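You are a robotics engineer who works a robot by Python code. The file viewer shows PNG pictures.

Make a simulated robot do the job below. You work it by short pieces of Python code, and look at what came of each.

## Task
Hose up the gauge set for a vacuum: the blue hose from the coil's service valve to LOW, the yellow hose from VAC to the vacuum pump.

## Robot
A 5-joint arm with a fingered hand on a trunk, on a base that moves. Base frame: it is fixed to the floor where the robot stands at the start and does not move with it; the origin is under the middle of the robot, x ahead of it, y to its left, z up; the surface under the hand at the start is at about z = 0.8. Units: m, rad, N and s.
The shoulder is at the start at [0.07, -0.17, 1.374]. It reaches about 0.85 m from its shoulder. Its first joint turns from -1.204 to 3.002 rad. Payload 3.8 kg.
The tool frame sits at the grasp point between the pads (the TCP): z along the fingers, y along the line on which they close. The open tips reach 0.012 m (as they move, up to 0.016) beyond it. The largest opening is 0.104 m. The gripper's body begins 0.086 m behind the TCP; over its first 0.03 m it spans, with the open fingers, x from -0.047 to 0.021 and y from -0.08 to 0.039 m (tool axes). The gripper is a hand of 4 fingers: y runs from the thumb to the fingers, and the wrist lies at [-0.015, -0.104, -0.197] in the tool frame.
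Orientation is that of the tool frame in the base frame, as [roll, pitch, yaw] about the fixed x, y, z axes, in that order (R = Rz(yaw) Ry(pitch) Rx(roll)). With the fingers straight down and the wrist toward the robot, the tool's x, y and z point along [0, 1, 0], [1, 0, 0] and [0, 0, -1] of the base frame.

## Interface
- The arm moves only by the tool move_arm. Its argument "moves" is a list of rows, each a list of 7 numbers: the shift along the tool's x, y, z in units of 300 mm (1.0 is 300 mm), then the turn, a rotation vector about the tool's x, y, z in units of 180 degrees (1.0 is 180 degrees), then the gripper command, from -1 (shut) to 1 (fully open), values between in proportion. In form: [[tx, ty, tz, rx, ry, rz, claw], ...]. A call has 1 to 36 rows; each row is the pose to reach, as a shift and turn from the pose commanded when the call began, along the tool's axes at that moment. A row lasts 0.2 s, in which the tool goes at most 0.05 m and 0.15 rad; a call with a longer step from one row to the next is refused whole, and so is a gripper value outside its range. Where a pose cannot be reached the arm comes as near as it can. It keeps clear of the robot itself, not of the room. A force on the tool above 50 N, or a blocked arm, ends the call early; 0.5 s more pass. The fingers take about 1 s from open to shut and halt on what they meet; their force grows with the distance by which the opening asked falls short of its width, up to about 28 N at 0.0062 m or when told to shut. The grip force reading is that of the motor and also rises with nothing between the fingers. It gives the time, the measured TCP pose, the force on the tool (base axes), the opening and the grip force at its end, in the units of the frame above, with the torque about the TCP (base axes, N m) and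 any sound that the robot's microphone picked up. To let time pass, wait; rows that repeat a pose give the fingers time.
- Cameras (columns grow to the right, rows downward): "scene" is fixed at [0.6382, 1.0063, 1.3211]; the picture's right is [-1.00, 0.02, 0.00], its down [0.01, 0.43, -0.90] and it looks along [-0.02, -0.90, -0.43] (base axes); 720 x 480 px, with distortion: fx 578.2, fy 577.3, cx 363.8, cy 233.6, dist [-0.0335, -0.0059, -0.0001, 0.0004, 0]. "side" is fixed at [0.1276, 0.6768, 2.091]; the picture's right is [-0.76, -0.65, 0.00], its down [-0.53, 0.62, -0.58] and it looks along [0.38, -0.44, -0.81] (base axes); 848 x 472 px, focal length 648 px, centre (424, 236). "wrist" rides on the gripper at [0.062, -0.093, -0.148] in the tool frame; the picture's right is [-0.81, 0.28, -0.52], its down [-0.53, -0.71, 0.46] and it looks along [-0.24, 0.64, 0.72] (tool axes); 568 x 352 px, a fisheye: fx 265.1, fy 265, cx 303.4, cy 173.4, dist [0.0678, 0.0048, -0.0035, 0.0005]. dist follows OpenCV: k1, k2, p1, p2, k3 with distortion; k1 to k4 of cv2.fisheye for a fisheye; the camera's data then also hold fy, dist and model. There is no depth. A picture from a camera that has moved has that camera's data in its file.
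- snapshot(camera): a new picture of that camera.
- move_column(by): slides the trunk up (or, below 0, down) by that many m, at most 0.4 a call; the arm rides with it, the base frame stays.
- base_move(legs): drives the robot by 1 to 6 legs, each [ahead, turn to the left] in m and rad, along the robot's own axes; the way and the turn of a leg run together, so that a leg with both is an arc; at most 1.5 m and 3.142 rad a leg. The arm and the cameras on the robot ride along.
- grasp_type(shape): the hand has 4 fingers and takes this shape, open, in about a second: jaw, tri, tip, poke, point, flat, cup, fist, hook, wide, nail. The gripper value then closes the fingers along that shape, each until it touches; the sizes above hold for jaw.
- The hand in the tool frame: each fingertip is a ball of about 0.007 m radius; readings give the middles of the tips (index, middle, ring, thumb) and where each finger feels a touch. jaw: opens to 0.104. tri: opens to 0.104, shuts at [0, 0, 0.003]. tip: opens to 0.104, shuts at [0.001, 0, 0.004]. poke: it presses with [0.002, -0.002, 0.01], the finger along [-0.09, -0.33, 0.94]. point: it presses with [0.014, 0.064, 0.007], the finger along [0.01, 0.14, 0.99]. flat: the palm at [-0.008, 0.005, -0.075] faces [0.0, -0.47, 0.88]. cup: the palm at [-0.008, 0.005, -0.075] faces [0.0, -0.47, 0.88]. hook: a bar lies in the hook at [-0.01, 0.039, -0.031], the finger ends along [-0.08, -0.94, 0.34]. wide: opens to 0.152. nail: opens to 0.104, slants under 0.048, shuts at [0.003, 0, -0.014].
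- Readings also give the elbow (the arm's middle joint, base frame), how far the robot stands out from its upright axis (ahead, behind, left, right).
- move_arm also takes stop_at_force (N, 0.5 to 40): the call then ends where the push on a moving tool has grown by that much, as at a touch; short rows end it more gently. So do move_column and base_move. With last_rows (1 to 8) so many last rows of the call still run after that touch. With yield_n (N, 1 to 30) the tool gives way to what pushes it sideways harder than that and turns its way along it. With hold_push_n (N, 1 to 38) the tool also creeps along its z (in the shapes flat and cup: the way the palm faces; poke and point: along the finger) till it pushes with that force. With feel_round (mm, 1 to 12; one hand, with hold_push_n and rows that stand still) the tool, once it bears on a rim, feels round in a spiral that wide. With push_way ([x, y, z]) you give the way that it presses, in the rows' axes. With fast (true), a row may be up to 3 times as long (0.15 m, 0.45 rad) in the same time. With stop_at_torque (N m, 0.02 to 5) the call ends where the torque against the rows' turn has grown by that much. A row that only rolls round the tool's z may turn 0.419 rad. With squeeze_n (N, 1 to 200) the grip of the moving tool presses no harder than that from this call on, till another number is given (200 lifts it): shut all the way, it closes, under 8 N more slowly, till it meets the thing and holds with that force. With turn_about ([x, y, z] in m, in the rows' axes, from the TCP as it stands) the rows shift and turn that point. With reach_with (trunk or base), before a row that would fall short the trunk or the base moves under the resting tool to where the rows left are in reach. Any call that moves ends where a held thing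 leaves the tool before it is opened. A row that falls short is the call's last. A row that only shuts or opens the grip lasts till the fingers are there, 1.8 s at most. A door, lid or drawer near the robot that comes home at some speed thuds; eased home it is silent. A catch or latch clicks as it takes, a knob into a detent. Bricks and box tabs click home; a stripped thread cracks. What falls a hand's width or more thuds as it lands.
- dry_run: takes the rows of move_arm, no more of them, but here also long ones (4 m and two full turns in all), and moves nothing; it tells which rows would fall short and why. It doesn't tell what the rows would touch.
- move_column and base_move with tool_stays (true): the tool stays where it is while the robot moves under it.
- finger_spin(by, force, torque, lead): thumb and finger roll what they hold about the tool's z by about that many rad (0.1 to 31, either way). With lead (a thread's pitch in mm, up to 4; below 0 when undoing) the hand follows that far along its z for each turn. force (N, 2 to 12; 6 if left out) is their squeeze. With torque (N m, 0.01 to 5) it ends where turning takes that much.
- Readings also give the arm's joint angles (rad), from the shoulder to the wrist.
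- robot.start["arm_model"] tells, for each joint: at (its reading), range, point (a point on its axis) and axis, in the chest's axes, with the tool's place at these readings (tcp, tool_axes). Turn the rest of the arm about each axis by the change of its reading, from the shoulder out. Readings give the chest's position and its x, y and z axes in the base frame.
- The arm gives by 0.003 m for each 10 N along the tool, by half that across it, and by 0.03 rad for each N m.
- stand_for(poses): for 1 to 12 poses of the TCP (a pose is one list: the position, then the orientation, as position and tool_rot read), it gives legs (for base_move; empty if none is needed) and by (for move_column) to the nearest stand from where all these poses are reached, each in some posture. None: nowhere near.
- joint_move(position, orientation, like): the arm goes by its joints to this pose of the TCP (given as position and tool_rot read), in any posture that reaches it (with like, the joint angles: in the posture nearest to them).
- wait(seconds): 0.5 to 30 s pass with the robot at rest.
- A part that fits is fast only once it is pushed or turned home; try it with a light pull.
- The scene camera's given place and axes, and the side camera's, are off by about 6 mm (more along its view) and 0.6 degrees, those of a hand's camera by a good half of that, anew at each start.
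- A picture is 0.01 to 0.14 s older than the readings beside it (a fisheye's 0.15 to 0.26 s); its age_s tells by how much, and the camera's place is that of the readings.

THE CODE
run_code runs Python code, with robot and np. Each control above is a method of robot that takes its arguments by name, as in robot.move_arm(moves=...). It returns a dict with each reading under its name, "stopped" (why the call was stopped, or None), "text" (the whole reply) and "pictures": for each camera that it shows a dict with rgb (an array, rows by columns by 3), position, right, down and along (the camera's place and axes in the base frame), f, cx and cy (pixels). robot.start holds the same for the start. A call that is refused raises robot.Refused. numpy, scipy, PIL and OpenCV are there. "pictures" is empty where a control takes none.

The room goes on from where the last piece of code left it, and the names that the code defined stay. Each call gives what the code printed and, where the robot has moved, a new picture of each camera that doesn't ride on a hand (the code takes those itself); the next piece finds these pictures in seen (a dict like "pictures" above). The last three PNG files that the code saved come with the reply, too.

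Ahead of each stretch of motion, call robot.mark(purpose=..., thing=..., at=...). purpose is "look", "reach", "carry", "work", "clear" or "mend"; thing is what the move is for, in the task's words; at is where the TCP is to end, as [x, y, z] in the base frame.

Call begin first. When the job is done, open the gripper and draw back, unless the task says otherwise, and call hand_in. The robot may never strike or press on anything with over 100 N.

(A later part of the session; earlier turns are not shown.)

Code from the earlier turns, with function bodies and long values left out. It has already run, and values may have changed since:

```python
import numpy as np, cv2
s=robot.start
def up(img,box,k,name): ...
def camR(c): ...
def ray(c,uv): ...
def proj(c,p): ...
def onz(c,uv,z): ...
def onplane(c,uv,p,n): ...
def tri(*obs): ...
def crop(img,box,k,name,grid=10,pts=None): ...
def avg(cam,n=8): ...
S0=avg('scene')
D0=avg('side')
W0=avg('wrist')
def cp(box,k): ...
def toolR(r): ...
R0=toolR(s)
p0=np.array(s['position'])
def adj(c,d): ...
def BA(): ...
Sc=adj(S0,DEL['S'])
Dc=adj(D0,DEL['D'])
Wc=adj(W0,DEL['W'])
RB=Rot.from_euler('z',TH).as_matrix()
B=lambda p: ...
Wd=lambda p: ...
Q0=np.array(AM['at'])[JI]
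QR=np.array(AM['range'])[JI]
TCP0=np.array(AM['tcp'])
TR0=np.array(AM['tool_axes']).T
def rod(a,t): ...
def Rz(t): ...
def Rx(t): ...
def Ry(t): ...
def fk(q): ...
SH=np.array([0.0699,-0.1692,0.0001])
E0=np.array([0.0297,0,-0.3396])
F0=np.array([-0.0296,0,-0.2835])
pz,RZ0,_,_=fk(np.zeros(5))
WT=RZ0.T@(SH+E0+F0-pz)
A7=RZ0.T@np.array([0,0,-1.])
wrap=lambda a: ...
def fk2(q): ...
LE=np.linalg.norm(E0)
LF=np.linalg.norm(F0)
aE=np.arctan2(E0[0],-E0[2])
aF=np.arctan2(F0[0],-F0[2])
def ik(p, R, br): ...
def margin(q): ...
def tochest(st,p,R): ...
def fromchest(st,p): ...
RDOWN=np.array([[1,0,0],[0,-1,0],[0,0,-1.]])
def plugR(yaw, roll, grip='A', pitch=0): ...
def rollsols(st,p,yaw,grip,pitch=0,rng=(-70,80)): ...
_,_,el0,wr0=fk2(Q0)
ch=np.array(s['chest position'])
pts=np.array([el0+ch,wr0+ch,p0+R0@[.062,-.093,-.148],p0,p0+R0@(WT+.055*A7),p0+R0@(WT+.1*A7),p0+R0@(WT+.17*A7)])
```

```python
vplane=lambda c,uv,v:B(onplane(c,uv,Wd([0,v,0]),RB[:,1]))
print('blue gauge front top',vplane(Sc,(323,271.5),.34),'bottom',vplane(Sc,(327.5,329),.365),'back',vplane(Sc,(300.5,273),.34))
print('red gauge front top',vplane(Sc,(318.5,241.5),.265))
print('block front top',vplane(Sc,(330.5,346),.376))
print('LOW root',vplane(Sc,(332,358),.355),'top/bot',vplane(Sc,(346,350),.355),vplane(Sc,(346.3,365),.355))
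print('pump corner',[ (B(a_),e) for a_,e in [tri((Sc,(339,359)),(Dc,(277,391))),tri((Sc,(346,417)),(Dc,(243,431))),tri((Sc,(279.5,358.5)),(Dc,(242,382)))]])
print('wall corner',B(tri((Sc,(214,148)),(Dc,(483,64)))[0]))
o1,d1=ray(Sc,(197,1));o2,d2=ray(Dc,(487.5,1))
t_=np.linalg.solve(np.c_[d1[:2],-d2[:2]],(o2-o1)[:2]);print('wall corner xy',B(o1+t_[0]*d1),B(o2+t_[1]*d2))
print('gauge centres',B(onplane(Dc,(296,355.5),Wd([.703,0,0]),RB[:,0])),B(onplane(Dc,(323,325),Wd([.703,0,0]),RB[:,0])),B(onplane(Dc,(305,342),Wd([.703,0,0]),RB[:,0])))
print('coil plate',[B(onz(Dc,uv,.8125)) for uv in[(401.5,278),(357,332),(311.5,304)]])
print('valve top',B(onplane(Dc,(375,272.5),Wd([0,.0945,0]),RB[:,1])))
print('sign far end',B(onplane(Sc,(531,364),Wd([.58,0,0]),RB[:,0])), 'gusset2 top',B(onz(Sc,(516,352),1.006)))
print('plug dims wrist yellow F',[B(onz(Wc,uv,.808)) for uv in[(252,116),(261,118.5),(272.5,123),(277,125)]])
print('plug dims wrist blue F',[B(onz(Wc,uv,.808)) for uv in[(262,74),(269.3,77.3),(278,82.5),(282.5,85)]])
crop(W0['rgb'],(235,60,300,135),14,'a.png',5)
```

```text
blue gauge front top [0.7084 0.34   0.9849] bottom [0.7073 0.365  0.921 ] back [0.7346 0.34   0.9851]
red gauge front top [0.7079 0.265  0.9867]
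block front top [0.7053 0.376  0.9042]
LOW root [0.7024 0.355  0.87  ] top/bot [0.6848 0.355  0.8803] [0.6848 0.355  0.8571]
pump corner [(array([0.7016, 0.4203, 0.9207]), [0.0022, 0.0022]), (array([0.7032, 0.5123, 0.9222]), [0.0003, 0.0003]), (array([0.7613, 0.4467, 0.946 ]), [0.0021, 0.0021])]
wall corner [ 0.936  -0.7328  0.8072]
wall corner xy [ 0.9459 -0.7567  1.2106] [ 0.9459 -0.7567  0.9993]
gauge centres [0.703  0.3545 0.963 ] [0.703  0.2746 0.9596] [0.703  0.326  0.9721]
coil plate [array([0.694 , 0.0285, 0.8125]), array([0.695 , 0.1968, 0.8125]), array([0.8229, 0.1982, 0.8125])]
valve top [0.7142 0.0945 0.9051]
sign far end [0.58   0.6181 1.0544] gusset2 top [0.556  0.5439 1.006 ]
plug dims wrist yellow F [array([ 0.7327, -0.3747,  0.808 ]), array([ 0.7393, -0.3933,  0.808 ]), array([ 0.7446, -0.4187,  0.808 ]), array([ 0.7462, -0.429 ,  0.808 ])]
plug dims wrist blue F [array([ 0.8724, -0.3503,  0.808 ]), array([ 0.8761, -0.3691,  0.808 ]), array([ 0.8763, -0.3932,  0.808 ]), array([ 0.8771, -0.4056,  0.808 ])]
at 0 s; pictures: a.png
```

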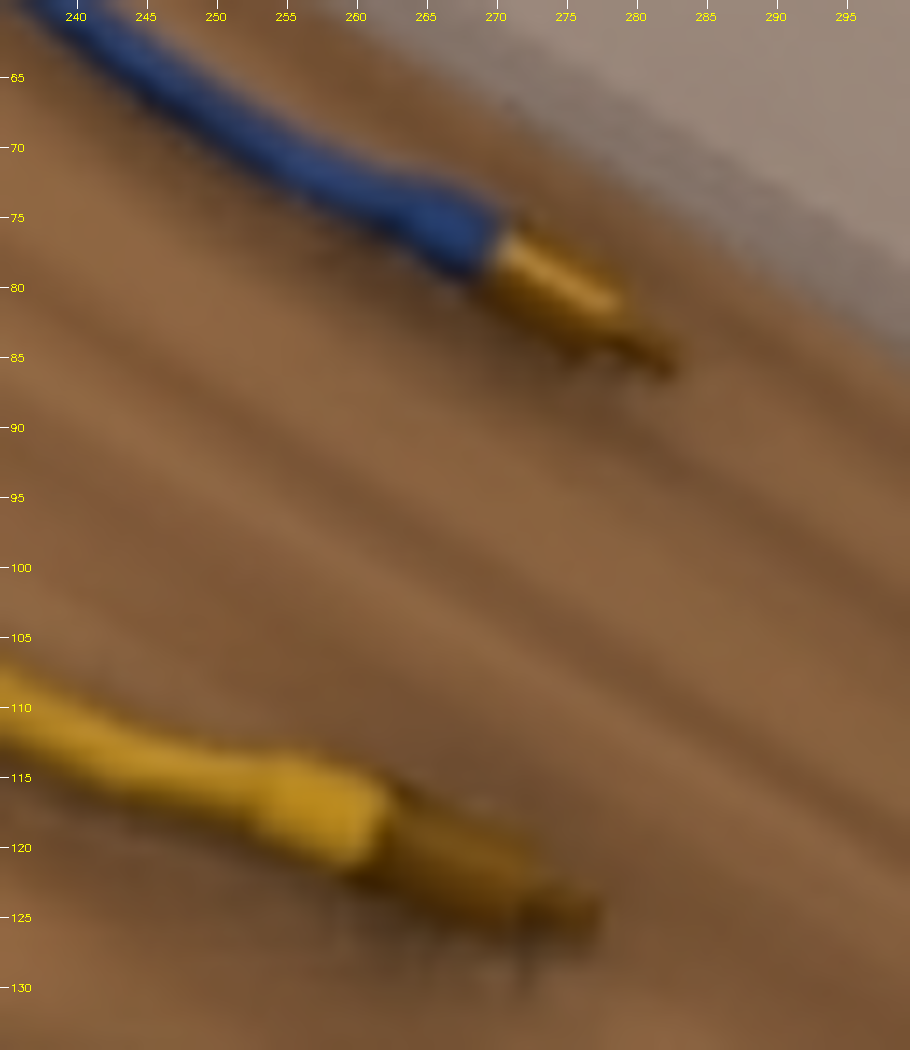

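```python
def seg(a,b,n,r0,r1=None):
    r1=r0 if r1 is None else r1
    return [list(np.array(a)*(1-t)+np.array(b)*t)+[r0*(1-t)+r1*t] for t in np.linspace(0,1,n)]
H=[]
for x in(-.034,-.013,.009): H+=seg((x,-.045,-.122),(x,.02,-.078),6,.014)
H+=seg((.011,.022,-.072),(.008,.033,-.035),4,.009)+seg((.008,.033,-.035),(.006,.02,-.008),3,.008)
H+=seg((-.013,.025,-.072),(-.012,.04,-.035),4,.009)+seg((-.012,.04,-.035),(-.011,.02,-.008),3,.008)
H+=seg((-.037,.022,-.072),(-.035,.062,-.04),4,.009)+seg((-.035,.062,-.04),(-.028,.06,0),4,.008)
H+=seg((.008,-.035,-.095),(.005,-.035,-.055),4,.016,.012)+seg((.005,-.035,-.055),(0,-.02,-.008),5,.01,.008)
H+=seg(WT+.035*A7,WT+.082*A7,3,.032)+[[.066,-.1,-.156,.02],[.04,-.08,-.15,.012]]
H=np.array(H)
def robot_spheres(st,q):
    p,R,el,wr=fk2(q);R2=Ry(-q[0])@Rx(-q[1]);R4=R2@Ry(-q[2])
    hs=np.c_[H[:,:3]@R.T+p,H[:,3]]
    ar=[]
    for yy in(-.012,.012):
        ar+=seg(wr+R4@[0,yy,0],wr+R4@[0,yy,.27],14,.035,.036)
    ar+=seg(el,SH,7,.05)
    A=np.vstack([hs,np.array(ar)]);A[:,:3]=A[:,:3]@Rz(st[2]).T+[st[0],st[1],st[3]];return A
def dbox(P,lo,hi):
    c=(np.array(lo)+hi)/2;h=(np.array(hi)-lo)/2;d=np.abs(P-c)-h
    return np.linalg.norm(np.maximum(d,0),axis=1)+np.minimum(d.max(1),0)
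def dcyl(P,c,ax,r,hl):
    d=P-c;a=np.abs(d[:,ax])-hl;rr=np.linalg.norm(np.delete(d,ax,1),axis=1)-r
    return np.hypot(np.maximum(a,0),np.maximum(rr,0))+np.minimum(np.maximum(a,rr),0)
SG0=np.array([.5805,0,1.0627]);SGR=Ry(np.radians(30))
def dists(P):
    D={}
    D['sign']=dbox((P-SG0)@SGR,[-.003,.207,-.3],[.003,.63,0])
    for i,v in enumerate((.2925,.544)):
        n=np.array([.203,0,.06]);n/=np.linalg.norm(n);e=(P-[.612,0,.803])@n
        D['gus%d'%i]=np.sqrt(np.maximum(e,0)**2+(P[:,1]-v)**2+np.maximum(P[:,2]-1.01,0)**2+np.maximum(-((P-SG0)@SGR)[:,0],0)**2)-.002
    D['gauge']=np.minimum.reduce([dbox(P,[.703,.245,.8],[.742,.378,.905]),dcyl(P,[.721,.35,.953],0,.034,.014),dcyl(P,[.721,.273,.953],0,.034,.014)])
    D['pump']=np.minimum.reduce([dbox(P,[.701,.418,.8],[.82,.67,.923]),dcyl(P,[.761,.447,.93],2,.014,.018),dbox(P,[.745,.475,.9],[.775,.64,.99])])
    D['coil']=np.minimum(dbox(P,[.764,.025,.8],[.805,.2,.982]),dbox(P,[.70,.08,.8],[.77,.109,.906]))
    D['wall']=np.minimum(.943-P[:,0],P[:,1]+.75)
    D['comp']=dbox(P,[.46,-.68,.8],[.64,-.53,1.0])
    D['parts']=np.minimum(dbox(P,[.37,-.47,.8],[.665,-.30,.84]),dbox(P,[.39,-.28,.8],[.58,-.07,.86]))
    return D
def clear(st,q,skip=()):
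    A=robot_spheres(st,q);D=dists(A[:,:3]);return {k:float((v-A[:,3]).min()) for k,v in D.items() if k not in skip}
def bodyok(st):
    # column and chest against bench and sign
    R=Rz(st[2]);col=np.array([[.03,.11,0],[.03,-.11,0],[-.2,.11,0],[-.2,-.11,0]])@R.T
    return .355-(st[0]+col[:,0].max())
import itertools,time
def insR(roll,dl): return Rx(roll)@RDOWN@Ry(dl)
print(insR(0,.1)@WT)
t0=time.time();res=[]
for th in range(-60,121,15):
  best=[]
  for ub in np.arange(0,.31,.05):
    for dv in np.arange(-.6,.61,.05):
      for h in(1.25,1.35,1.47):
        st=(ub,.355+dv,np.radians(th),h)
        if bodyok(st)<.02: continue
        sh=fromchest(st,SH)
        if np.linalg.norm(sh-[.64,.355,1.07])>.7: continue
        s1=rollsols(st,[.653,.355,.87],0,'A',0,(-40,75))
        if not s1: continue
        s2=rollsols(st,[.675,.355,.87],0,'A',0,(-40,75))
        for br,r,q in s1:
            if not any(b_==br and abs(r_-r)<.2 and q_[2]>.35 for b_,r_,q_ in s2): continue
            c=clear(st,q);best.append((round(c['sign'],3),round(min(c.values()),3),th,round(ub,2),round(dv,2),h,br,round(np.degrees(r)),q.round(2)))
  best.sort(key=lambda x:-x[0])
  for b_ in best[:3]: print(b_)
print(time.time()-t0)
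```

```text
[-0.0343  0.1044  0.1947]
(-0.032, -0.032, -45, np.float64(0.2), np.float64(0.35), 1.25, 0, 50, array([ 0.89, -0.31,  0.78, -1.81,  1.04]))
(-0.035, -0.035, -45, np.float64(0.2), np.float64(0.3), 1.25, 0, 54, array([ 0.8 , -0.38,  0.91, -1.89,  1.08]))
(0.005, 0.005, -30, np.float64(0.25), np.float64(0.35), 1.47, 0, 39, array([ 0.53, -0.04,  0.77, -1.32,  1.07]))
(-0.0, -0.0, -30, np.float64(0.25), np.float64(0.3), 1.47, 0, 43, array([ 0.46, -0.1 ,  0.87, -1.38,  1.09]))
(-0.006, -0.006, -30, np.float64(0.25), np.float64(0.25), 1.47, 0, 46, array([ 0.4 , -0.16,  0.93, -1.42,  1.12]))
(0.009, 0.009, -15, np.float64(0.2), np.float64(0.4), 1.47, 0, 27, array([ 0.53,  0.18,  0.76, -1.24,  1.22]))
(0.007, 0.007, -15, np.float64(0.25), np.float64(0.5), 1.47, 0, 19, array([ 0.46,  0.33,  0.79, -1.15,  1.18]))
(0.006, 0.006, -15, np.float64(0.2), np.float64(0.35), 1.47, 0, 30, array([ 0.46,  0.12,  0.89, -1.32,  1.26]))
(0.013, 0.005, 0, np.float64(0.3), np.float64(0.2), 1.25, 1, 58, array([-1.12,  2.41,  2.13,  0.02, -2.22]))
(0.01, 0.005, 0, np.float64(0.25), np.float64(0.25), 1.25, 1, 60, array([-1.12,  2.37,  1.87,  0.29, -2.25]))
(0.009, 0.009, 0, np.float64(0.1), np.float64(0.2), 1.47, 0, 33, array([ 0.56,  0.09,  0.73, -1.29,  1.52]))
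(0.017, 0.002, 15, np.float64(0.25), np.float64(0.15), 1.25, 1, 72, array([-1.09,  1.99,  2.01,  0.21, -2.32]))
(0.016, 0.006, 15, np.float64(0.15), np.float64(0.15), 1.25, 1, 56, array([-1.12,  2.4 ,  1.81,  0.24, -1.98]))
(0.016, 0.007, 15, np.float64(0.25), np.float64(0.1), 1.25, 1, 55, array([-1.11,  2.43,  2.21, -0.17, -1.95]))
(0.025, 0.003, 30, np.float64(0.2), np.float64(0.05), 1.25, 1, 74, array([-1.04,  1.84,  2.03,  0.11, -2.2 ]))
(0.02, 0.008, 30, np.float64(0.1), np.float64(0.0), 1.25, 1, 52, array([-1.12,  2.5 ,  1.82,  0.14, -1.64]))
(0.019, 0.007, 30, np.float64(0.15), np.float64(0.0), 1.25, 1, 55, array([-1.1 ,  2.43,  2.01, -0.02, -1.7 ]))
(0.02, 0.006, 45, np.float64(0.05), np.float64(-0.1), 1.25, 1, 56, array([-1.12,  2.31,  1.68,  0.21, -1.56]))
(0.02, 0.008, 45, np.float64(0.1), np.float64(-0.15), 1.25, 1, 52, array([-1.12,  2.53,  1.83,  0.06, -1.35]))
(0.02, 0.005, 45, np.float64(0.1), np.float64(-0.1), 1.25, 1, 59, array([-1.08,  2.24,  1.88,  0.04, -1.62]))
(0.023, 0.002, 60, np.float64(0.15), np.float64(-0.2), 1.25, 1, 67, array([-1.01,  1.9 ,  2.04, -0.2 , -1.69]))
(0.022, 0.002, 60, np.float64(0.1), np.float64(-0.2), 1.25, 1, 67, array([-1.  ,  1.92,  1.87, -0.02, -1.67]))
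(0.02, 0.003, 60, np.float64(0.2), np.float64(-0.2), 1.25, 1, 63, array([-1.06,  2.04,  2.21, -0.39, -1.57]))
(0.018, 0.003, 75, np.float64(0.1), np.float64(-0.35), 1.25, 1, 65, array([-1.04,  2.01,  1.72, -0.02, -1.36]))
(0.018, 0.003, 75, np.float64(0.15), np.float64(-0.35), 1.25, 1, 65, array([-1.04,  2.05,  1.89, -0.19, -1.32]))
(0.017, 0.004, 75, np.float64(0.05), np.float64(-0.35), 1.25, 1, 62, array([-1.09,  2.05,  1.52,  0.17, -1.33]))
(0.024, 0.002, 90, np.float64(0.1), np.float64(-0.45), 1.25, 1, 75, array([-0.91,  1.66,  1.57,  0.  , -1.49]))
(0.024, 0.002, 90, np.float64(0.2), np.float64(-0.3), 1.35, 0, 69, array([-1.02,  1.25,  1.87, -0.3 , -1.9 ]))
(0.022, 0.002, 90, np.float64(0.2), np.float64(-0.45), 1.25, 1, 71, array([-0.97,  1.81,  1.9 , -0.33, -1.33]))
(0.024, 0.002, 105, np.float64(0.15), np.float64(-0.45), 1.35, 0, 72, array([-0.92,  1.26,  1.47, -0.06, -1.67]))
(0.013, 0.005, 105, np.float64(0.15), np.float64(-0.15), 1.47, 0, 59, array([-1.1 ,  0.76,  1.26,  0.17, -2.15]))
(0.012, 0.002, 105, np.float64(0.15), np.float64(-0.25), 1.47, 0, 68, array([-0.91,  0.78,  1.2 ,  0.19, -2.15]))
(0.013, 0.007, 120, np.float64(0.1), np.float64(-0.15), 1.47, 0, 54, array([-1.1 ,  0.63,  0.85,  0.47, -2.03]))
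(0.012, 0.006, 120, np.float64(0.1), np.float64(-0.2), 1.47, 0, 57, array([-1.06,  0.68,  0.87,  0.43, -1.98]))
(0.01, 0.004, 120, np.float64(0.05), np.float64(-0.45), 1.35, 0, 61, array([-1.13,  1.2 ,  0.89,  0.47, -1.46]))
37.263168811798096
at 0 s; pictures: none, as the robot has not moved
```

```python
H=[]
for x in(-.034,-.013,.009): H+=seg((x,-.045,-.122),(x,.02,-.078),6,.014)
H+=seg((.011,.022,-.072),(.008,.03,-.035),4,.009)+seg((.008,.03,-.035),(.006,.02,-.008),3,.008)
H+=seg((-.013,.025,-.072),(-.012,.038,-.035),4,.009)+seg((-.012,.038,-.035),(-.011,.02,-.008),3,.008)
H+=seg((-.037,.022,-.072),(-.035,.01,-.03),4,.009)
H+=seg((.008,-.035,-.095),(.005,-.035,-.055),4,.016,.012)+seg((.005,-.035,-.055),(0,-.02,-.008),5,.01,.008)
H+=seg(WT+.035*A7,WT+.082*A7,3,.032)+[[.066,-.1,-.156,.02],[.04,-.08,-.15,.012]]
H=np.array(H)
PORT={'valve':np.array([.685,.0945,.8705]),'HIGH':np.array([.685,.2675,.8698]),'VAC':np.array([.685,.3112,.8698]),'LOW':np.array([.685,.355,.8698]),'pump':np.array([.683,.454,.870])}
def portclear(st,q,names,plugs=()):
    A=robot_spheres(st,q);d=[dcyl(A[:,:3],PORT[n]+[.009,0,0],0,.009,.009)-A[:,3] for n in names]+[dcyl(A[:,:3],PORT[n]-[.025,0,0],0,.008,.025)-A[:,3] for n in plugs]
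    return float(np.min(d))
t0=time.time()
for hold,dl in((.013,0),(.013,6),(.02,6),(.02,10),(.025,12)):
  print('hold',hold,'pitch',dl)
  for th in (-30,-15,0,15,30,45):
    best=[]
    for dv in np.arange(-.3,.61,.05):
      for ub in np.arange(0,.31,.02):
        st=(ub,.355+dv,np.radians(th),1.48)
        sh=fromchest(st,SH)
        if not .55<np.linalg.norm(sh-[.66,.38,1.09])<.7: continue
        s2=[x for x in rollsols(st,[.685-hold+.004,.355,.87],0,'A',np.radians(-dl),(-10,60)) if x[0]==0 and .4<x[2][2]<.7]
        if not s2: continue
        s1=[x for x in rollsols(st,[.685-hold-.016,.355,.87],0,'A',np.radians(-dl),(-10,60)) if x[0]==0]
        if not s1: continue
        br,r,q=s1[0];c=clear(st,q);c2=clear(st,s2[0][2])
        best.append((round(c['sign'],3),'gauge',round(c2['gauge']+.004,3),'port',round(portclear(st,s2[0][2],['VAC'])+.002,3),th,float(round(ub,2)),float(round(dv,2)),round(np.degrees(r)),q.round(2)))
    best.sort(key=lambda x:-x[0])
    for b_ in best[:1]: print(b_)
print(time.time()-t0)
```

```text
hold 0.013 pitch 0
(0.013, 'gauge', 0.011, 'port', -0.002, -30, 0.3, 0.45, 31, array([ 0.52,  0.11,  0.75, -1.22,  1.  ]))
(0.011, 'gauge', 0.011, 'port', -0.004, -15, 0.18, 0.3, 35, array([ 0.53,  0.05,  0.74, -1.26,  1.29]))
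(0.01, 'gauge', 0.011, 'port', -0.002, 0, 0.12, 0.25, 29, array([ 0.51,  0.15,  0.76, -1.27,  1.5 ]))
(0.01, 'gauge', 0.011, 'port', -0.005, 15, 0.08, -0.0, 36, array([ 0.55,  0.01,  0.7 , -1.26,  1.83]))
(0.01, 'gauge', 0.011, 'port', -0.002, 30, 0.08, -0.1, 33, array([ 0.52,  0.07,  0.77, -1.32,  2.06]))
(0.012, 'gauge', 0.011, 'port', -0.002, 45, 0.12, -0.25, 33, array([ 0.54,  0.06,  0.72, -1.32,  2.32]))
hold 0.013 pitch 6
(0.018, 'gauge', 0.001, 'port', -0.008, -30, 0.3, 0.4, 37, array([ 0.55,  0.05,  0.71, -1.33,  0.96]))
(0.019, 'gauge', 0.0, 'port', 0.001, -15, 0.28, 0.5, 21, array([ 0.47,  0.34,  0.74, -1.19,  1.11]))
(0.016, 'gauge', 0.001, 'port', -0.002, 0, 0.14, 0.25, 30, array([ 0.52,  0.16,  0.76, -1.35,  1.43]))
(0.017, 'gauge', 0.001, 'port', -0.005, 15, 0.1, -0.0, 35, array([ 0.56,  0.01,  0.7 , -1.34,  1.77]))
(0.018, 'gauge', 0.001, 'port', -0.007, 30, 0.14, -0.2, 39, array([ 0.55, -0.08,  0.7 , -1.31,  2.07]))
(0.022, 'gauge', 0.001, 'port', -0.004, 45, 0.18, -0.3, 35, array([ 0.55, -0.04,  0.71, -1.35,  2.32]))
hold 0.02 pitch 6
(0.014, 'gauge', 0.008, 'port', -0.003, -30, 0.3, 0.4, 37, array([ 0.51,  0.05,  0.77, -1.35,  0.96]))
(0.014, 'gauge', 0.008, 'port', -0.001, -15, 0.22, 0.35, 32, array([ 0.47,  0.13,  0.84, -1.36,  1.19]))
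(0.014, 'gauge', 0.008, 'port', -0.003, 0, 0.12, 0.15, 36, array([ 0.56,  0.02,  0.69, -1.34,  1.5 ]))
(0.014, 'gauge', 0.008, 'port', 0.0, 15, 0.08, 0.1, 29, array([ 0.54,  0.14,  0.71, -1.37,  1.7 ]))
(0.015, 'gauge', 0.008, 'port', -0.002, 30, 0.16, -0.25, 43, array([ 0.55, -0.15,  0.67, -1.24,  2.11]))
(0.018, 'gauge', 0.008, 'port', -0.002, 45, 0.18, -0.3, 35, array([ 0.52, -0.04,  0.76, -1.36,  2.32]))
hold 0.02 pitch 10
(0.013, 'gauge', -0.0, 'port', -0.005, -30, 0.3, 0.35, 42, array([ 0.5 , -0.  ,  0.77, -1.44,  0.94]))
(0.021, 'gauge', 0.001, 'port', -0.005, -15, 0.22, 0.35, 34, array([ 0.55,  0.13,  0.69, -1.36,  1.13]))
(0.017, 'gauge', 0.001, 'port', -0.004, 0, 0.14, 0.2, 33, array([ 0.53,  0.09,  0.73, -1.4 ,  1.42]))
(0.018, 'gauge', 0.001, 'port', -0.005, 15, 0.12, -0.05, 38, array([ 0.56, -0.06,  0.69, -1.37,  1.76]))
(0.02, 'gauge', 0.001, 'port', -0.005, 30, 0.18, -0.25, 42, array([ 0.54, -0.17,  0.69, -1.3 ,  2.07]))
(0.025, 'gauge', -0.0, 'port', 0.0, 45, 0.16, -0.25, 28, array([ 0.56,  0.02,  0.69, -1.47,  2.25]))
hold 0.025 pitch 12
(0.014, 'gauge', 0.001, 'port', -0.001, -30, 0.3, 0.35, 43, array([ 0.52, -0.  ,  0.73, -1.45,  0.91]))
(0.02, 'gauge', 0.001, 'port', 0.004, -15, 0.3, 0.5, 22, array([ 0.43,  0.35,  0.78, -1.29,  1.04]))
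(0.018, 'gauge', 0.002, 'port', -0.001, 0, 0.14, 0.2, 34, array([ 0.55,  0.09,  0.71, -1.42,  1.4 ]))
(0.019, 'gauge', 0.001, 'port', -0.0, 15, 0.1, 0.05, 32, array([ 0.56,  0.07,  0.69, -1.43,  1.67]))
(0.019, 'gauge', 0.003, 'port', -0.001, 30, 0.16, -0.2, 37, array([ 0.52, -0.1 ,  0.75, -1.41,  2.02]))
(0.027, 'gauge', 0.001, 'port', 0.0, 45, 0.2, -0.3, 32, array([ 0.56, -0.07,  0.69, -1.44,  2.28]))
34.85332489013672
at 0 s; pictures: none, as the robot has not moved
```

```python
t0=time.time()
for hold,dl in((.013,0),(.016,4),(.02,6)):
  print('hold',hold,'pitch',dl)
  for th in (45,55,65,75):
    best=[]
    for dv in np.arange(-.6,-.1,.02):
      for ub in np.arange(0.1,.27,.02):
        st=(ub,.355+dv,np.radians(th),1.48)
        if bodyok(st)<.015: continue
        sh=fromchest(st,SH)
        if not .52<np.linalg.norm(sh-[.66,.38,1.09])<.68: continue
        s2=[x for x in rollsols(st,[.685-hold+.004,.355,.87],0,'A',np.radians(-dl),(-10,60)) if x[0]==0 and .5<x[2][2]<.9]
        if not s2: continue
        s1=[x for x in rollsols(st,[.685-hold-.016,.355,.87],0,'A',np.radians(-dl),(-10,60)) if x[0]==0]
        if not s1: continue
        br,r,q=s1[0];c=clear(st,q);c2=clear(st,s2[0][2])
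        best.append((round(c['sign'],3),'gauge',round(c2['gauge']+.004,3),'port',round(portclear(st,s2[0][2],['VAC'])+.002,3),th,float(round(ub,2)),float(round(dv,2)),round(np.degrees(r)),q.round(2)))
    best.sort(key=lambda x:-x[0])
    for b_ in best[:2]: print(b_)
    best.sort(key=lambda x:x[8])
    for b_ in best[:1]: print('   low roll',b_)
print(time.time()-t0)
```

```text
hold 0.013 pitch 0
(0.011, 'gauge', 0.011, 'port', -0.004, 45, 0.14, -0.28, 36, array([ 0.53,  0.02,  0.74, -1.28,  2.35]))
(0.011, 'gauge', 0.011, 'port', -0.002, 45, 0.12, -0.24, 32, array([ 0.52,  0.07,  0.76, -1.34,  2.32]))
   low roll (0.004, 'gauge', 0.011, 'port', 0.002, 45, 0.1, -0.12, 22, array([ 0.37,  0.22,  0.98, -1.52,  2.26]))
(0.014, 'gauge', 0.011, 'port', -0.005, 55, 0.2, -0.38, 38, array([ 0.55, -0.01,  0.7 , -1.24,  2.53]))
(0.014, 'gauge', 0.011, 'port', -0.001, 55, 0.16, -0.32, 30, array([ 0.54,  0.08,  0.73, -1.36,  2.49]))
   low roll (-0.001, 'gauge', 0.011, 'port', 0.007, 55, 0.1, -0.12, 11, array([ 0.33,  0.32,  0.95, -1.63,  2.37]))
(0.016, 'gauge', 0.011, 'port', 0.0, 65, 0.22, -0.38, 27, array([ 0.51,  0.09,  0.78, -1.44,  2.65]))
(0.015, 'gauge', 0.011, 'port', 0.001, 65, 0.2, -0.36, 24, array([ 0.53,  0.13,  0.74, -1.47,  2.63]))
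   low roll (-0.01, 'gauge', 0.012, 'port', 0.01, 65, 0.1, -0.12, -1, array([ 0.32,  0.42,  0.82, -1.7 ,  2.46]))
(0.006, 'gauge', 0.011, 'port', 0.009, 75, 0.2, -0.32, 6, array([ 0.53,  0.26,  0.63, -1.66,  2.69]))
(0.006, 'gauge', 0.011, 'port', 0.009, 75, 0.22, -0.32, 6, array([ 0.47,  0.24,  0.75, -1.72,  2.72]))
   low roll (-0.016, 'gauge', 0.012, 'port', 0.013, 75, 0.16, -0.18, -9, array([ 0.31,  0.39,  0.78, -1.84,  2.61]))
hold 0.016 pitch 4
(0.016, 'gauge', 0.007, 'port', -0.005, 45, 0.2, -0.34, 41, array([ 0.52, -0.1 ,  0.73, -1.25,  2.36]))
(0.016, 'gauge', 0.007, 'port', -0.003, 45, 0.16, -0.28, 34, array([ 0.52, -0.  ,  0.76, -1.36,  2.32]))
   low roll (0.009, 'gauge', 0.007, 'port', 0.003, 45, 0.1, -0.12, 20, array([ 0.42,  0.21,  0.89, -1.55,  2.21]))
(0.02, 'gauge', 0.007, 'port', 0.0, 55, 0.18, -0.32, 28, array([ 0.54,  0.06,  0.73, -1.43,  2.46]))
(0.019, 'gauge', 0.007, 'port', -0.002, 55, 0.22, -0.36, 34, array([ 0.5 , -0.02,  0.8 , -1.38,  2.5 ]))
   low roll (0.004, 'gauge', 0.007, 'port', 0.008, 55, 0.1, -0.12, 9, array([ 0.39,  0.32,  0.85, -1.65,  2.32]))
(0.019, 'gauge', 0.007, 'port', 0.004, 65, 0.22, -0.34, 19, array([ 0.5 ,  0.11,  0.78, -1.59,  2.6 ]))
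(0.018, 'gauge', 0.007, 'port', 0.005, 65, 0.2, -0.32, 16, array([ 0.52,  0.15,  0.73, -1.6 ,  2.57]))
   low roll (-0.007, 'gauge', 0.008, 'port', 0.011, 65, 0.12, -0.12, -3, array([ 0.32,  0.39,  0.81, -1.77,  2.43]))
(0.002, 'gauge', 0.007, 'port', 0.011, 75, 0.2, -0.26, -4, array([ 0.48,  0.29,  0.63, -1.79,  2.63]))
(0.001, 'gauge', 0.008, 'port', 0.012, 75, 0.22, -0.26, -4, array([ 0.42,  0.27,  0.73, -1.85,  2.66]))
   low roll (-0.009, 'gauge', 0.008, 'port', 0.013, 75, 0.18, -0.2, -10, array([ 0.39,  0.35,  0.68, -1.85,  2.59]))
hold 0.02 pitch 6
(0.019, 'gauge', 0.008, 'port', -0.001, 45, 0.16, -0.28, 33, array([ 0.55, -0.01,  0.71, -1.38,  2.3 ]))
(0.018, 'gauge', 0.008, 'port', -0.002, 45, 0.18, -0.3, 35, array([ 0.52, -0.04,  0.76, -1.36,  2.32]))
   low roll (0.011, 'gauge', 0.007, 'port', 0.005, 45, 0.1, -0.12, 19, array([ 0.44,  0.21,  0.86, -1.57,  2.19]))
(0.023, 'gauge', 0.007, 'port', 0.002, 55, 0.2, -0.34, 29, array([ 0.56,  0.02,  0.7 , -1.43,  2.46]))
(0.022, 'gauge', 0.008, 'port', 0.0, 55, 0.22, -0.36, 32, array([ 0.54, -0.02,  0.74, -1.4 ,  2.48]))
   low roll (0.005, 'gauge', 0.008, 'port', 0.01, 55, 0.1, -0.12, 8, array([ 0.41,  0.32,  0.81, -1.66,  2.3 ]))
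(0.022, 'gauge', 0.007, 'port', 0.006, 65, 0.22, -0.34, 17, array([ 0.55,  0.11,  0.69, -1.59,  2.58]))
(0.018, 'gauge', 0.007, 'port', 0.007, 65, 0.22, -0.32, 15, array([ 0.49,  0.12,  0.79, -1.65,  2.58]))
   low roll (-0.01, 'gauge', 0.008, 'port', 0.013, 65, 0.16, -0.12, -5, array([ 0.24,  0.35,  0.96, -1.88,  2.47]))
(0.002, 'gauge', 0.008, 'port', 0.013, 75, 0.22, -0.26, -5, array([ 0.47,  0.26,  0.65, -1.84,  2.64]))
(-0.002, 'gauge', 0.009, 'port', 0.014, 75, 0.22, -0.24, -8, array([ 0.42,  0.27,  0.7 , -1.89,  2.64]))
   low roll (-0.005, 'gauge', 0.009, 'port', 0.014, 75, 0.2, -0.22, -9, array([ 0.42,  0.31,  0.66, -1.87,  2.61]))
14.15932822227478
at 0 s; pictures: none, as the robot has not moved
```

```python
def hsols(xyth,p,R,hs=np.arange(1.1,1.486,.02)):
    out=[]
    for br in(0,1):
        prev=None
        for h in hs:
            o=ik(*tochest((*xyth,h),p,R),br)
            if o is not None and margin(o[0])>0: out.append((abs(o[1]),h,br,o[0]))
    return out
def scanpick(p,R,ubs,vbs,ths,tol=.02,mm=.1):
    for ub in ubs:
      for vb in vbs:
        L=[]
        for th in ths:
            if bodyok((ub,vb,np.radians(th),1.3))<.015: continue
            o=[x for x in hsols((ub,vb,np.radians(th)),p,R) if x[0]<tol and margin(x[3])>mm and x[3][2]>.5]
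            if o:
                x=max(o,key=lambda x:x[1]);L.append((th,round(min(y[1] for y in o),2),round(x[1],2),x[2],x[3].round(2)))
        if L: print(ub,vb,L[0],L[-1],len(L))
print('B_F');scanpick([.8765,-.38,.811],plugR(np.radians(-90),np.radians(-5),'B'),[.16,.2,.24,.28],[-.2,-.1,0,.05],range(-60,91,3))
print('Y_F');scanpick([.741,-.402,.811],plugR(np.radians(-79),0,'A',np.radians(-5)),[.2,.24,.28,.31],[-.3,-.2,-.1,0],range(-60,91,3))
```

```text
B_F
0.16 -0.2 (-9, np.float64(1.24), np.float64(1.26), 0, array([ 0.84, -0.12,  0.62, -0.73, -0.1 ])) (72, np.float64(1.4), np.float64(1.4), 0, array([-0.6 ,  0.89,  0.6 ,  0.02,  1.79])) 7
0.16 -0.1 (15, np.float64(1.1), np.float64(1.1), 1, array([-1.04,  2.44,  1.4 , -0.08,  2.65])) (90, np.float64(1.24), np.float64(1.24), 1, array([ 2.57,  2.33,  0.64, -1.05, -1.16])) 7
0.16 0 (18, np.float64(1.1), np.float64(1.1), 1, array([-1.02,  2.17,  1.19,  0.12,  2.43])) (78, np.float64(1.16), np.float64(1.16), 1, array([ 2.42,  2.17,  0.51, -1.15, -1.14])) 7
0.16 0.05 (42, np.float64(1.2), np.float64(1.2), 0, array([-0.94,  1.47,  0.78,  0.33,  2.05])) (48, np.float64(1.22), np.float64(1.22), 0, array([-0.87,  1.32,  0.61,  0.42,  1.97])) 2
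0.2 -0.2 (-9, np.float64(1.26), np.float64(1.34), 0, array([ 0.73, -0.11,  0.54, -0.55, -0.12])) (63, np.float64(1.44), np.float64(1.44), 0, array([-0.43,  0.8 ,  0.71, -0.08,  1.52])) 6
0.2 -0.1 (18, np.float64(1.14), np.float64(1.14), 1, array([-1.02,  2.27,  1.57, -0.26,  2.52])) (90, np.float64(1.26), np.float64(1.26), 1, array([ 2.72,  2.36,  0.85, -1.17, -1.28])) 9
0.2 0 (12, np.float64(1.1), np.float64(1.1), 1, array([-0.99,  2.25,  1.36,  0.02,  2.42])) (81, np.float64(1.16), np.float64(1.18), 1, array([ 2.5 ,  2.27,  0.71, -1.26, -1.21])) 6
0.2 0.05 (15, np.float64(1.1), np.float64(1.1), 1, array([-0.95,  2.08,  1.22,  0.15,  2.29])) (75, np.float64(1.1), np.float64(1.1), 1, array([ 2.37,  2.16,  0.67, -1.37, -1.14])) 7
0.24 -0.2 (-12, np.float64(1.34), np.float64(1.38), 0, array([ 0.63, -0.14,  0.56, -0.48, -0.17])) (39, np.float64(1.24), np.float64(1.24), 1, array([-1.05,  1.76,  1.77, -0.64,  2.32])) 4
0.24 -0.1 (-27, np.float64(1.1), np.float64(1.14), 0, array([ 0.78, -0.29,  1.12, -1.22, -0.33])) (45, np.float64(1.34), np.float64(1.34), 0, array([-0.74,  1.12,  1.28, -0.27,  1.69])) 8
0.24 0 (9, np.float64(1.1), np.float64(1.1), 1, array([-0.91,  2.24,  1.52, -0.08,  2.36])) (45, np.float64(1.34), np.float64(1.34), 0, array([-0.72,  1.09,  0.92,  0.09,  1.66])) 9
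0.24 0.05 (9, np.float64(1.1), np.float64(1.1), 1, array([-0.93,  2.16,  1.38,  0.06,  2.28])) (45, np.float64(1.32), np.float64(1.32), 0, array([-0.72,  1.11,  0.74,  0.27,  1.67])) 6
0.28 -0.2 (-15, np.float64(1.36), np.float64(1.42), 0, array([ 0.57, -0.17,  0.51, -0.37, -0.22])) (-6, np.float64(1.1), np.float64(1.34), 0, array([ 0.34, -0.05,  1.23, -0.83, -0.1 ])) 4
0.28 -0.1 (12, np.float64(1.14), np.float64(1.14), 1, array([-0.95,  2.28,  1.86, -0.46,  2.45])) (15, np.float64(1.16), np.float64(1.16), 1, array([-0.97,  2.18,  1.85, -0.48,  2.39])) 2
Y_F
0.28 -0.1 (0, np.float64(1.36), np.float64(1.36), 0, array([ 0.71,  0.19,  0.53, -1.88,  2.75])) (0, np.float64(1.36), np.float64(1.36), 0, array([ 0.71,  0.19,  0.53, -1.88,  2.75])) 1
0.31 -0.1 (0, np.float64(1.4), np.float64(1.4), 0, array([ 0.63,  0.19,  0.51, -1.79,  2.75])) (0, np.float64(1.4), np.float64(1.4), 0, array([ 0.63,  0.19,  0.51, -1.79,  2.75])) 1
at 0 s; pictures: none, as the robot has not moved
```

```python
def vline(c1,uv1,c2,uv2):
    o1,d1=ray(c1,uv1);o2,d2=ray(c2,uv2);t_=np.linalg.solve(np.c_[d1[:2],-d2[:2]],(o2-o1)[:2]);return (o1+t_[0]*d1),(o2+t_[1]*d2)
crop(S0['rgb'],(590,0,720,480),3,'a.png',20)
im=(np.clip(D0['rgb'].astype(float)/255,0,1)**.55*255).astype(np.uint8)
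crop(im,(640,300,848,472),5,'b.png',20)
print(vline(Sc,(648,275),Dc,(700,446)))
print('valve B')
for th in (10,20,30,40,50,60):
  for h in(1.3,1.4,1.47):
    st=(.23,0,np.radians(th),h)
    for br,r,q in rollsols(st,[.66,.0945,.87],0,'B'):
        c=clear(st,q);k=min(c,key=c.get);print(th,h,br,round(np.degrees(r)),q.round(2),k,round(c[k],3))
```

```text
(array([-0.0461, -0.1048,  0.6625]), array([-0.0461, -0.1048,  0.5769]))
valve B
10 1.4 0 16 [ 0.2  -0.36  1.44 -1.57 -1.34] coil -0.003
10 1.47 0 19 [ 0.24 -0.32  1.14 -1.32 -1.33] coil -0.002
20 1.3 0 21 [ 0.24 -0.27  1.81 -1.94 -1.17] coil -0.002
20 1.4 0 23 [ 0.18 -0.23  1.53 -1.62 -1.19] coil -0.001
20 1.47 0 25 [ 0.21 -0.21  1.25 -1.38 -1.19] coil -0.0
30 1.4 0 30 [ 0.16 -0.1   1.59 -1.69 -1.03] coil 0.002
30 1.47 0 31 [ 0.17 -0.09  1.32 -1.45 -1.03] coil 0.002
40 1.4 0 39 [ 0.14  0.03  1.61 -1.77 -0.88] coil 0.004
40 1.47 0 39 [ 0.14  0.03  1.36 -1.52 -0.88] coil 0.004
50 1.4 0 50 [ 0.12  0.15  1.58 -1.87 -0.73] coil 0.007
50 1.47 0 49 [ 0.12  0.14  1.33 -1.61 -0.73] coil 0.007
60 1.4 0 64 [ 0.11  0.26  1.47 -1.97 -0.6 ] coil 0.009
60 1.47 0 61 [ 0.13  0.23  1.22 -1.7  -0.6 ] coil 0.008
at 0 s; pictures: a.png, b.png
```

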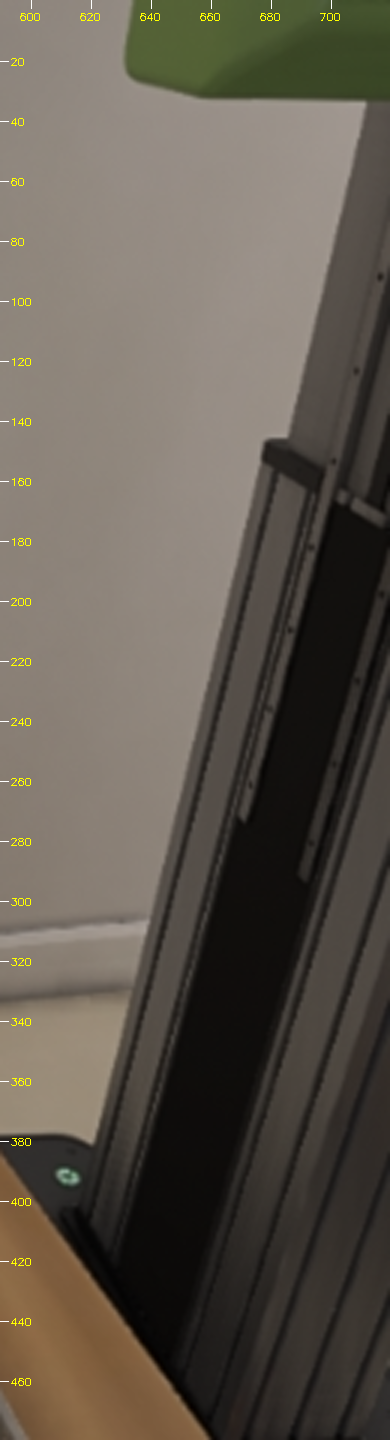

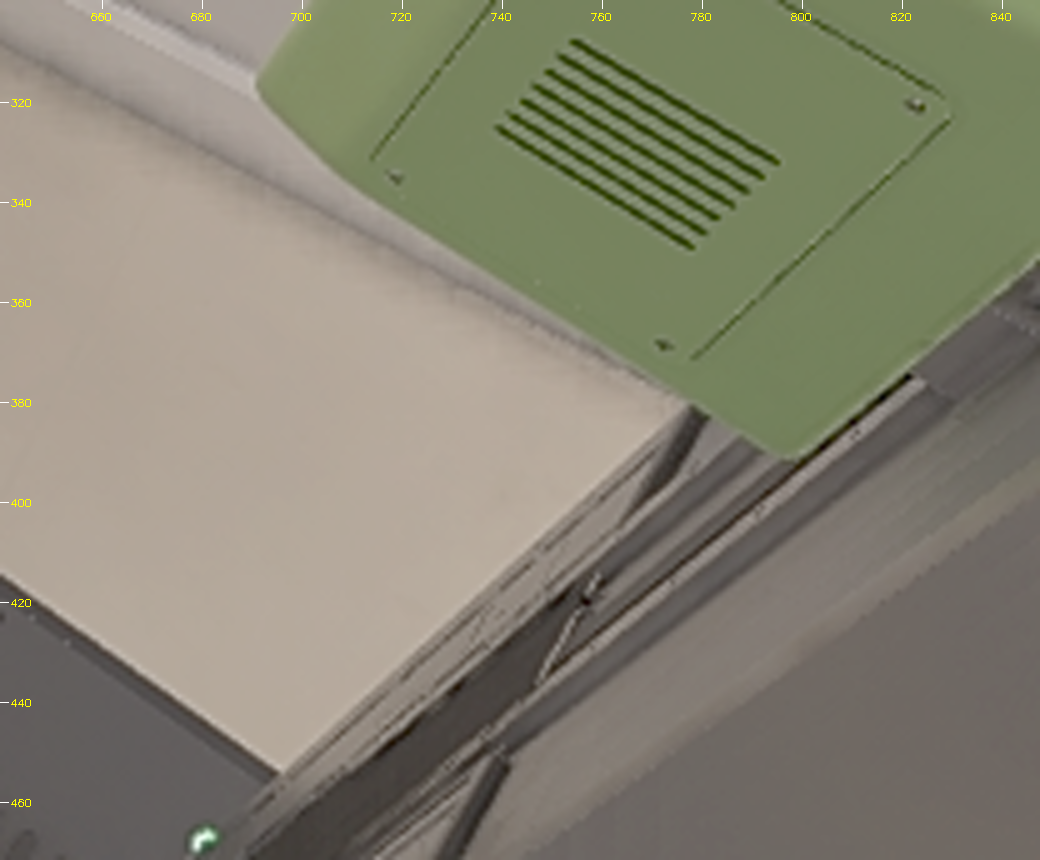

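```python
def bodyok(st):
    R=Rz(st[2]);col=np.array([[-.04,.11,0],[-.04,-.11,0],[-.22,.11,0],[-.22,-.11,0]])@R.T
    return .355-(st[0]+col[:,0].max())
robot.mark(purpose='reach',thing='blue hose, far end',at=[float(x) for x in Wd([.8765,-.38,.812])])
r=robot.grasp_type(shape='tri');print(r['text'])
S1=avg('scene',2);W1=avg('wrist',4);D1=avg('side',2)
crop(S1['rgb'],(370,0,490,105),8,'a.png',10)
crop(W1['rgb'],(200,80,450,340),4,'b.png',20)
crop(D1['rgb'],(570,70,680,170),8,'c.png',10)
```

```text
t: 0.9
position: [0.4829, -0.3653, 1.0284]
tool_rot: [3.14, 0.0, 1.571]
force: [-0.7, 0.0, 0.0]
moment: [-0.01, -0.01, 0.0]
gripper_width: 0.1019
gripper_force: 0.1
shape: tri
fingertips: [[0.0092, 0.0576, 0.0026], [-0.0093, 0.0585, 0.0036], [-0.0254, -0.0065, -0.0502], [0.0003, -0.0588, 0.0023]]
joint angles: [-0.925, 2.208, 0.0, 1.946, 0.0, -0.375, 2.208]
elbow: [0.2518, -0.446, 1.4693]
trunk travel left (down, up): [-0.827, 0.113]
robot x, y, heading: [-0.0005, -0.001, 0.004]
stands out: [0.559, 0.272, 0.309, 0.519]
chest position: [0.0005, 0.0001, 1.3737]
chest axes: [[1.0, 0.0, 0.0], [0.0, 1.0, 0.0003], [0.0, -0.0003, 1.0]]
at 1 s; pictures: scene, side, a.png, b.png, c.png
```

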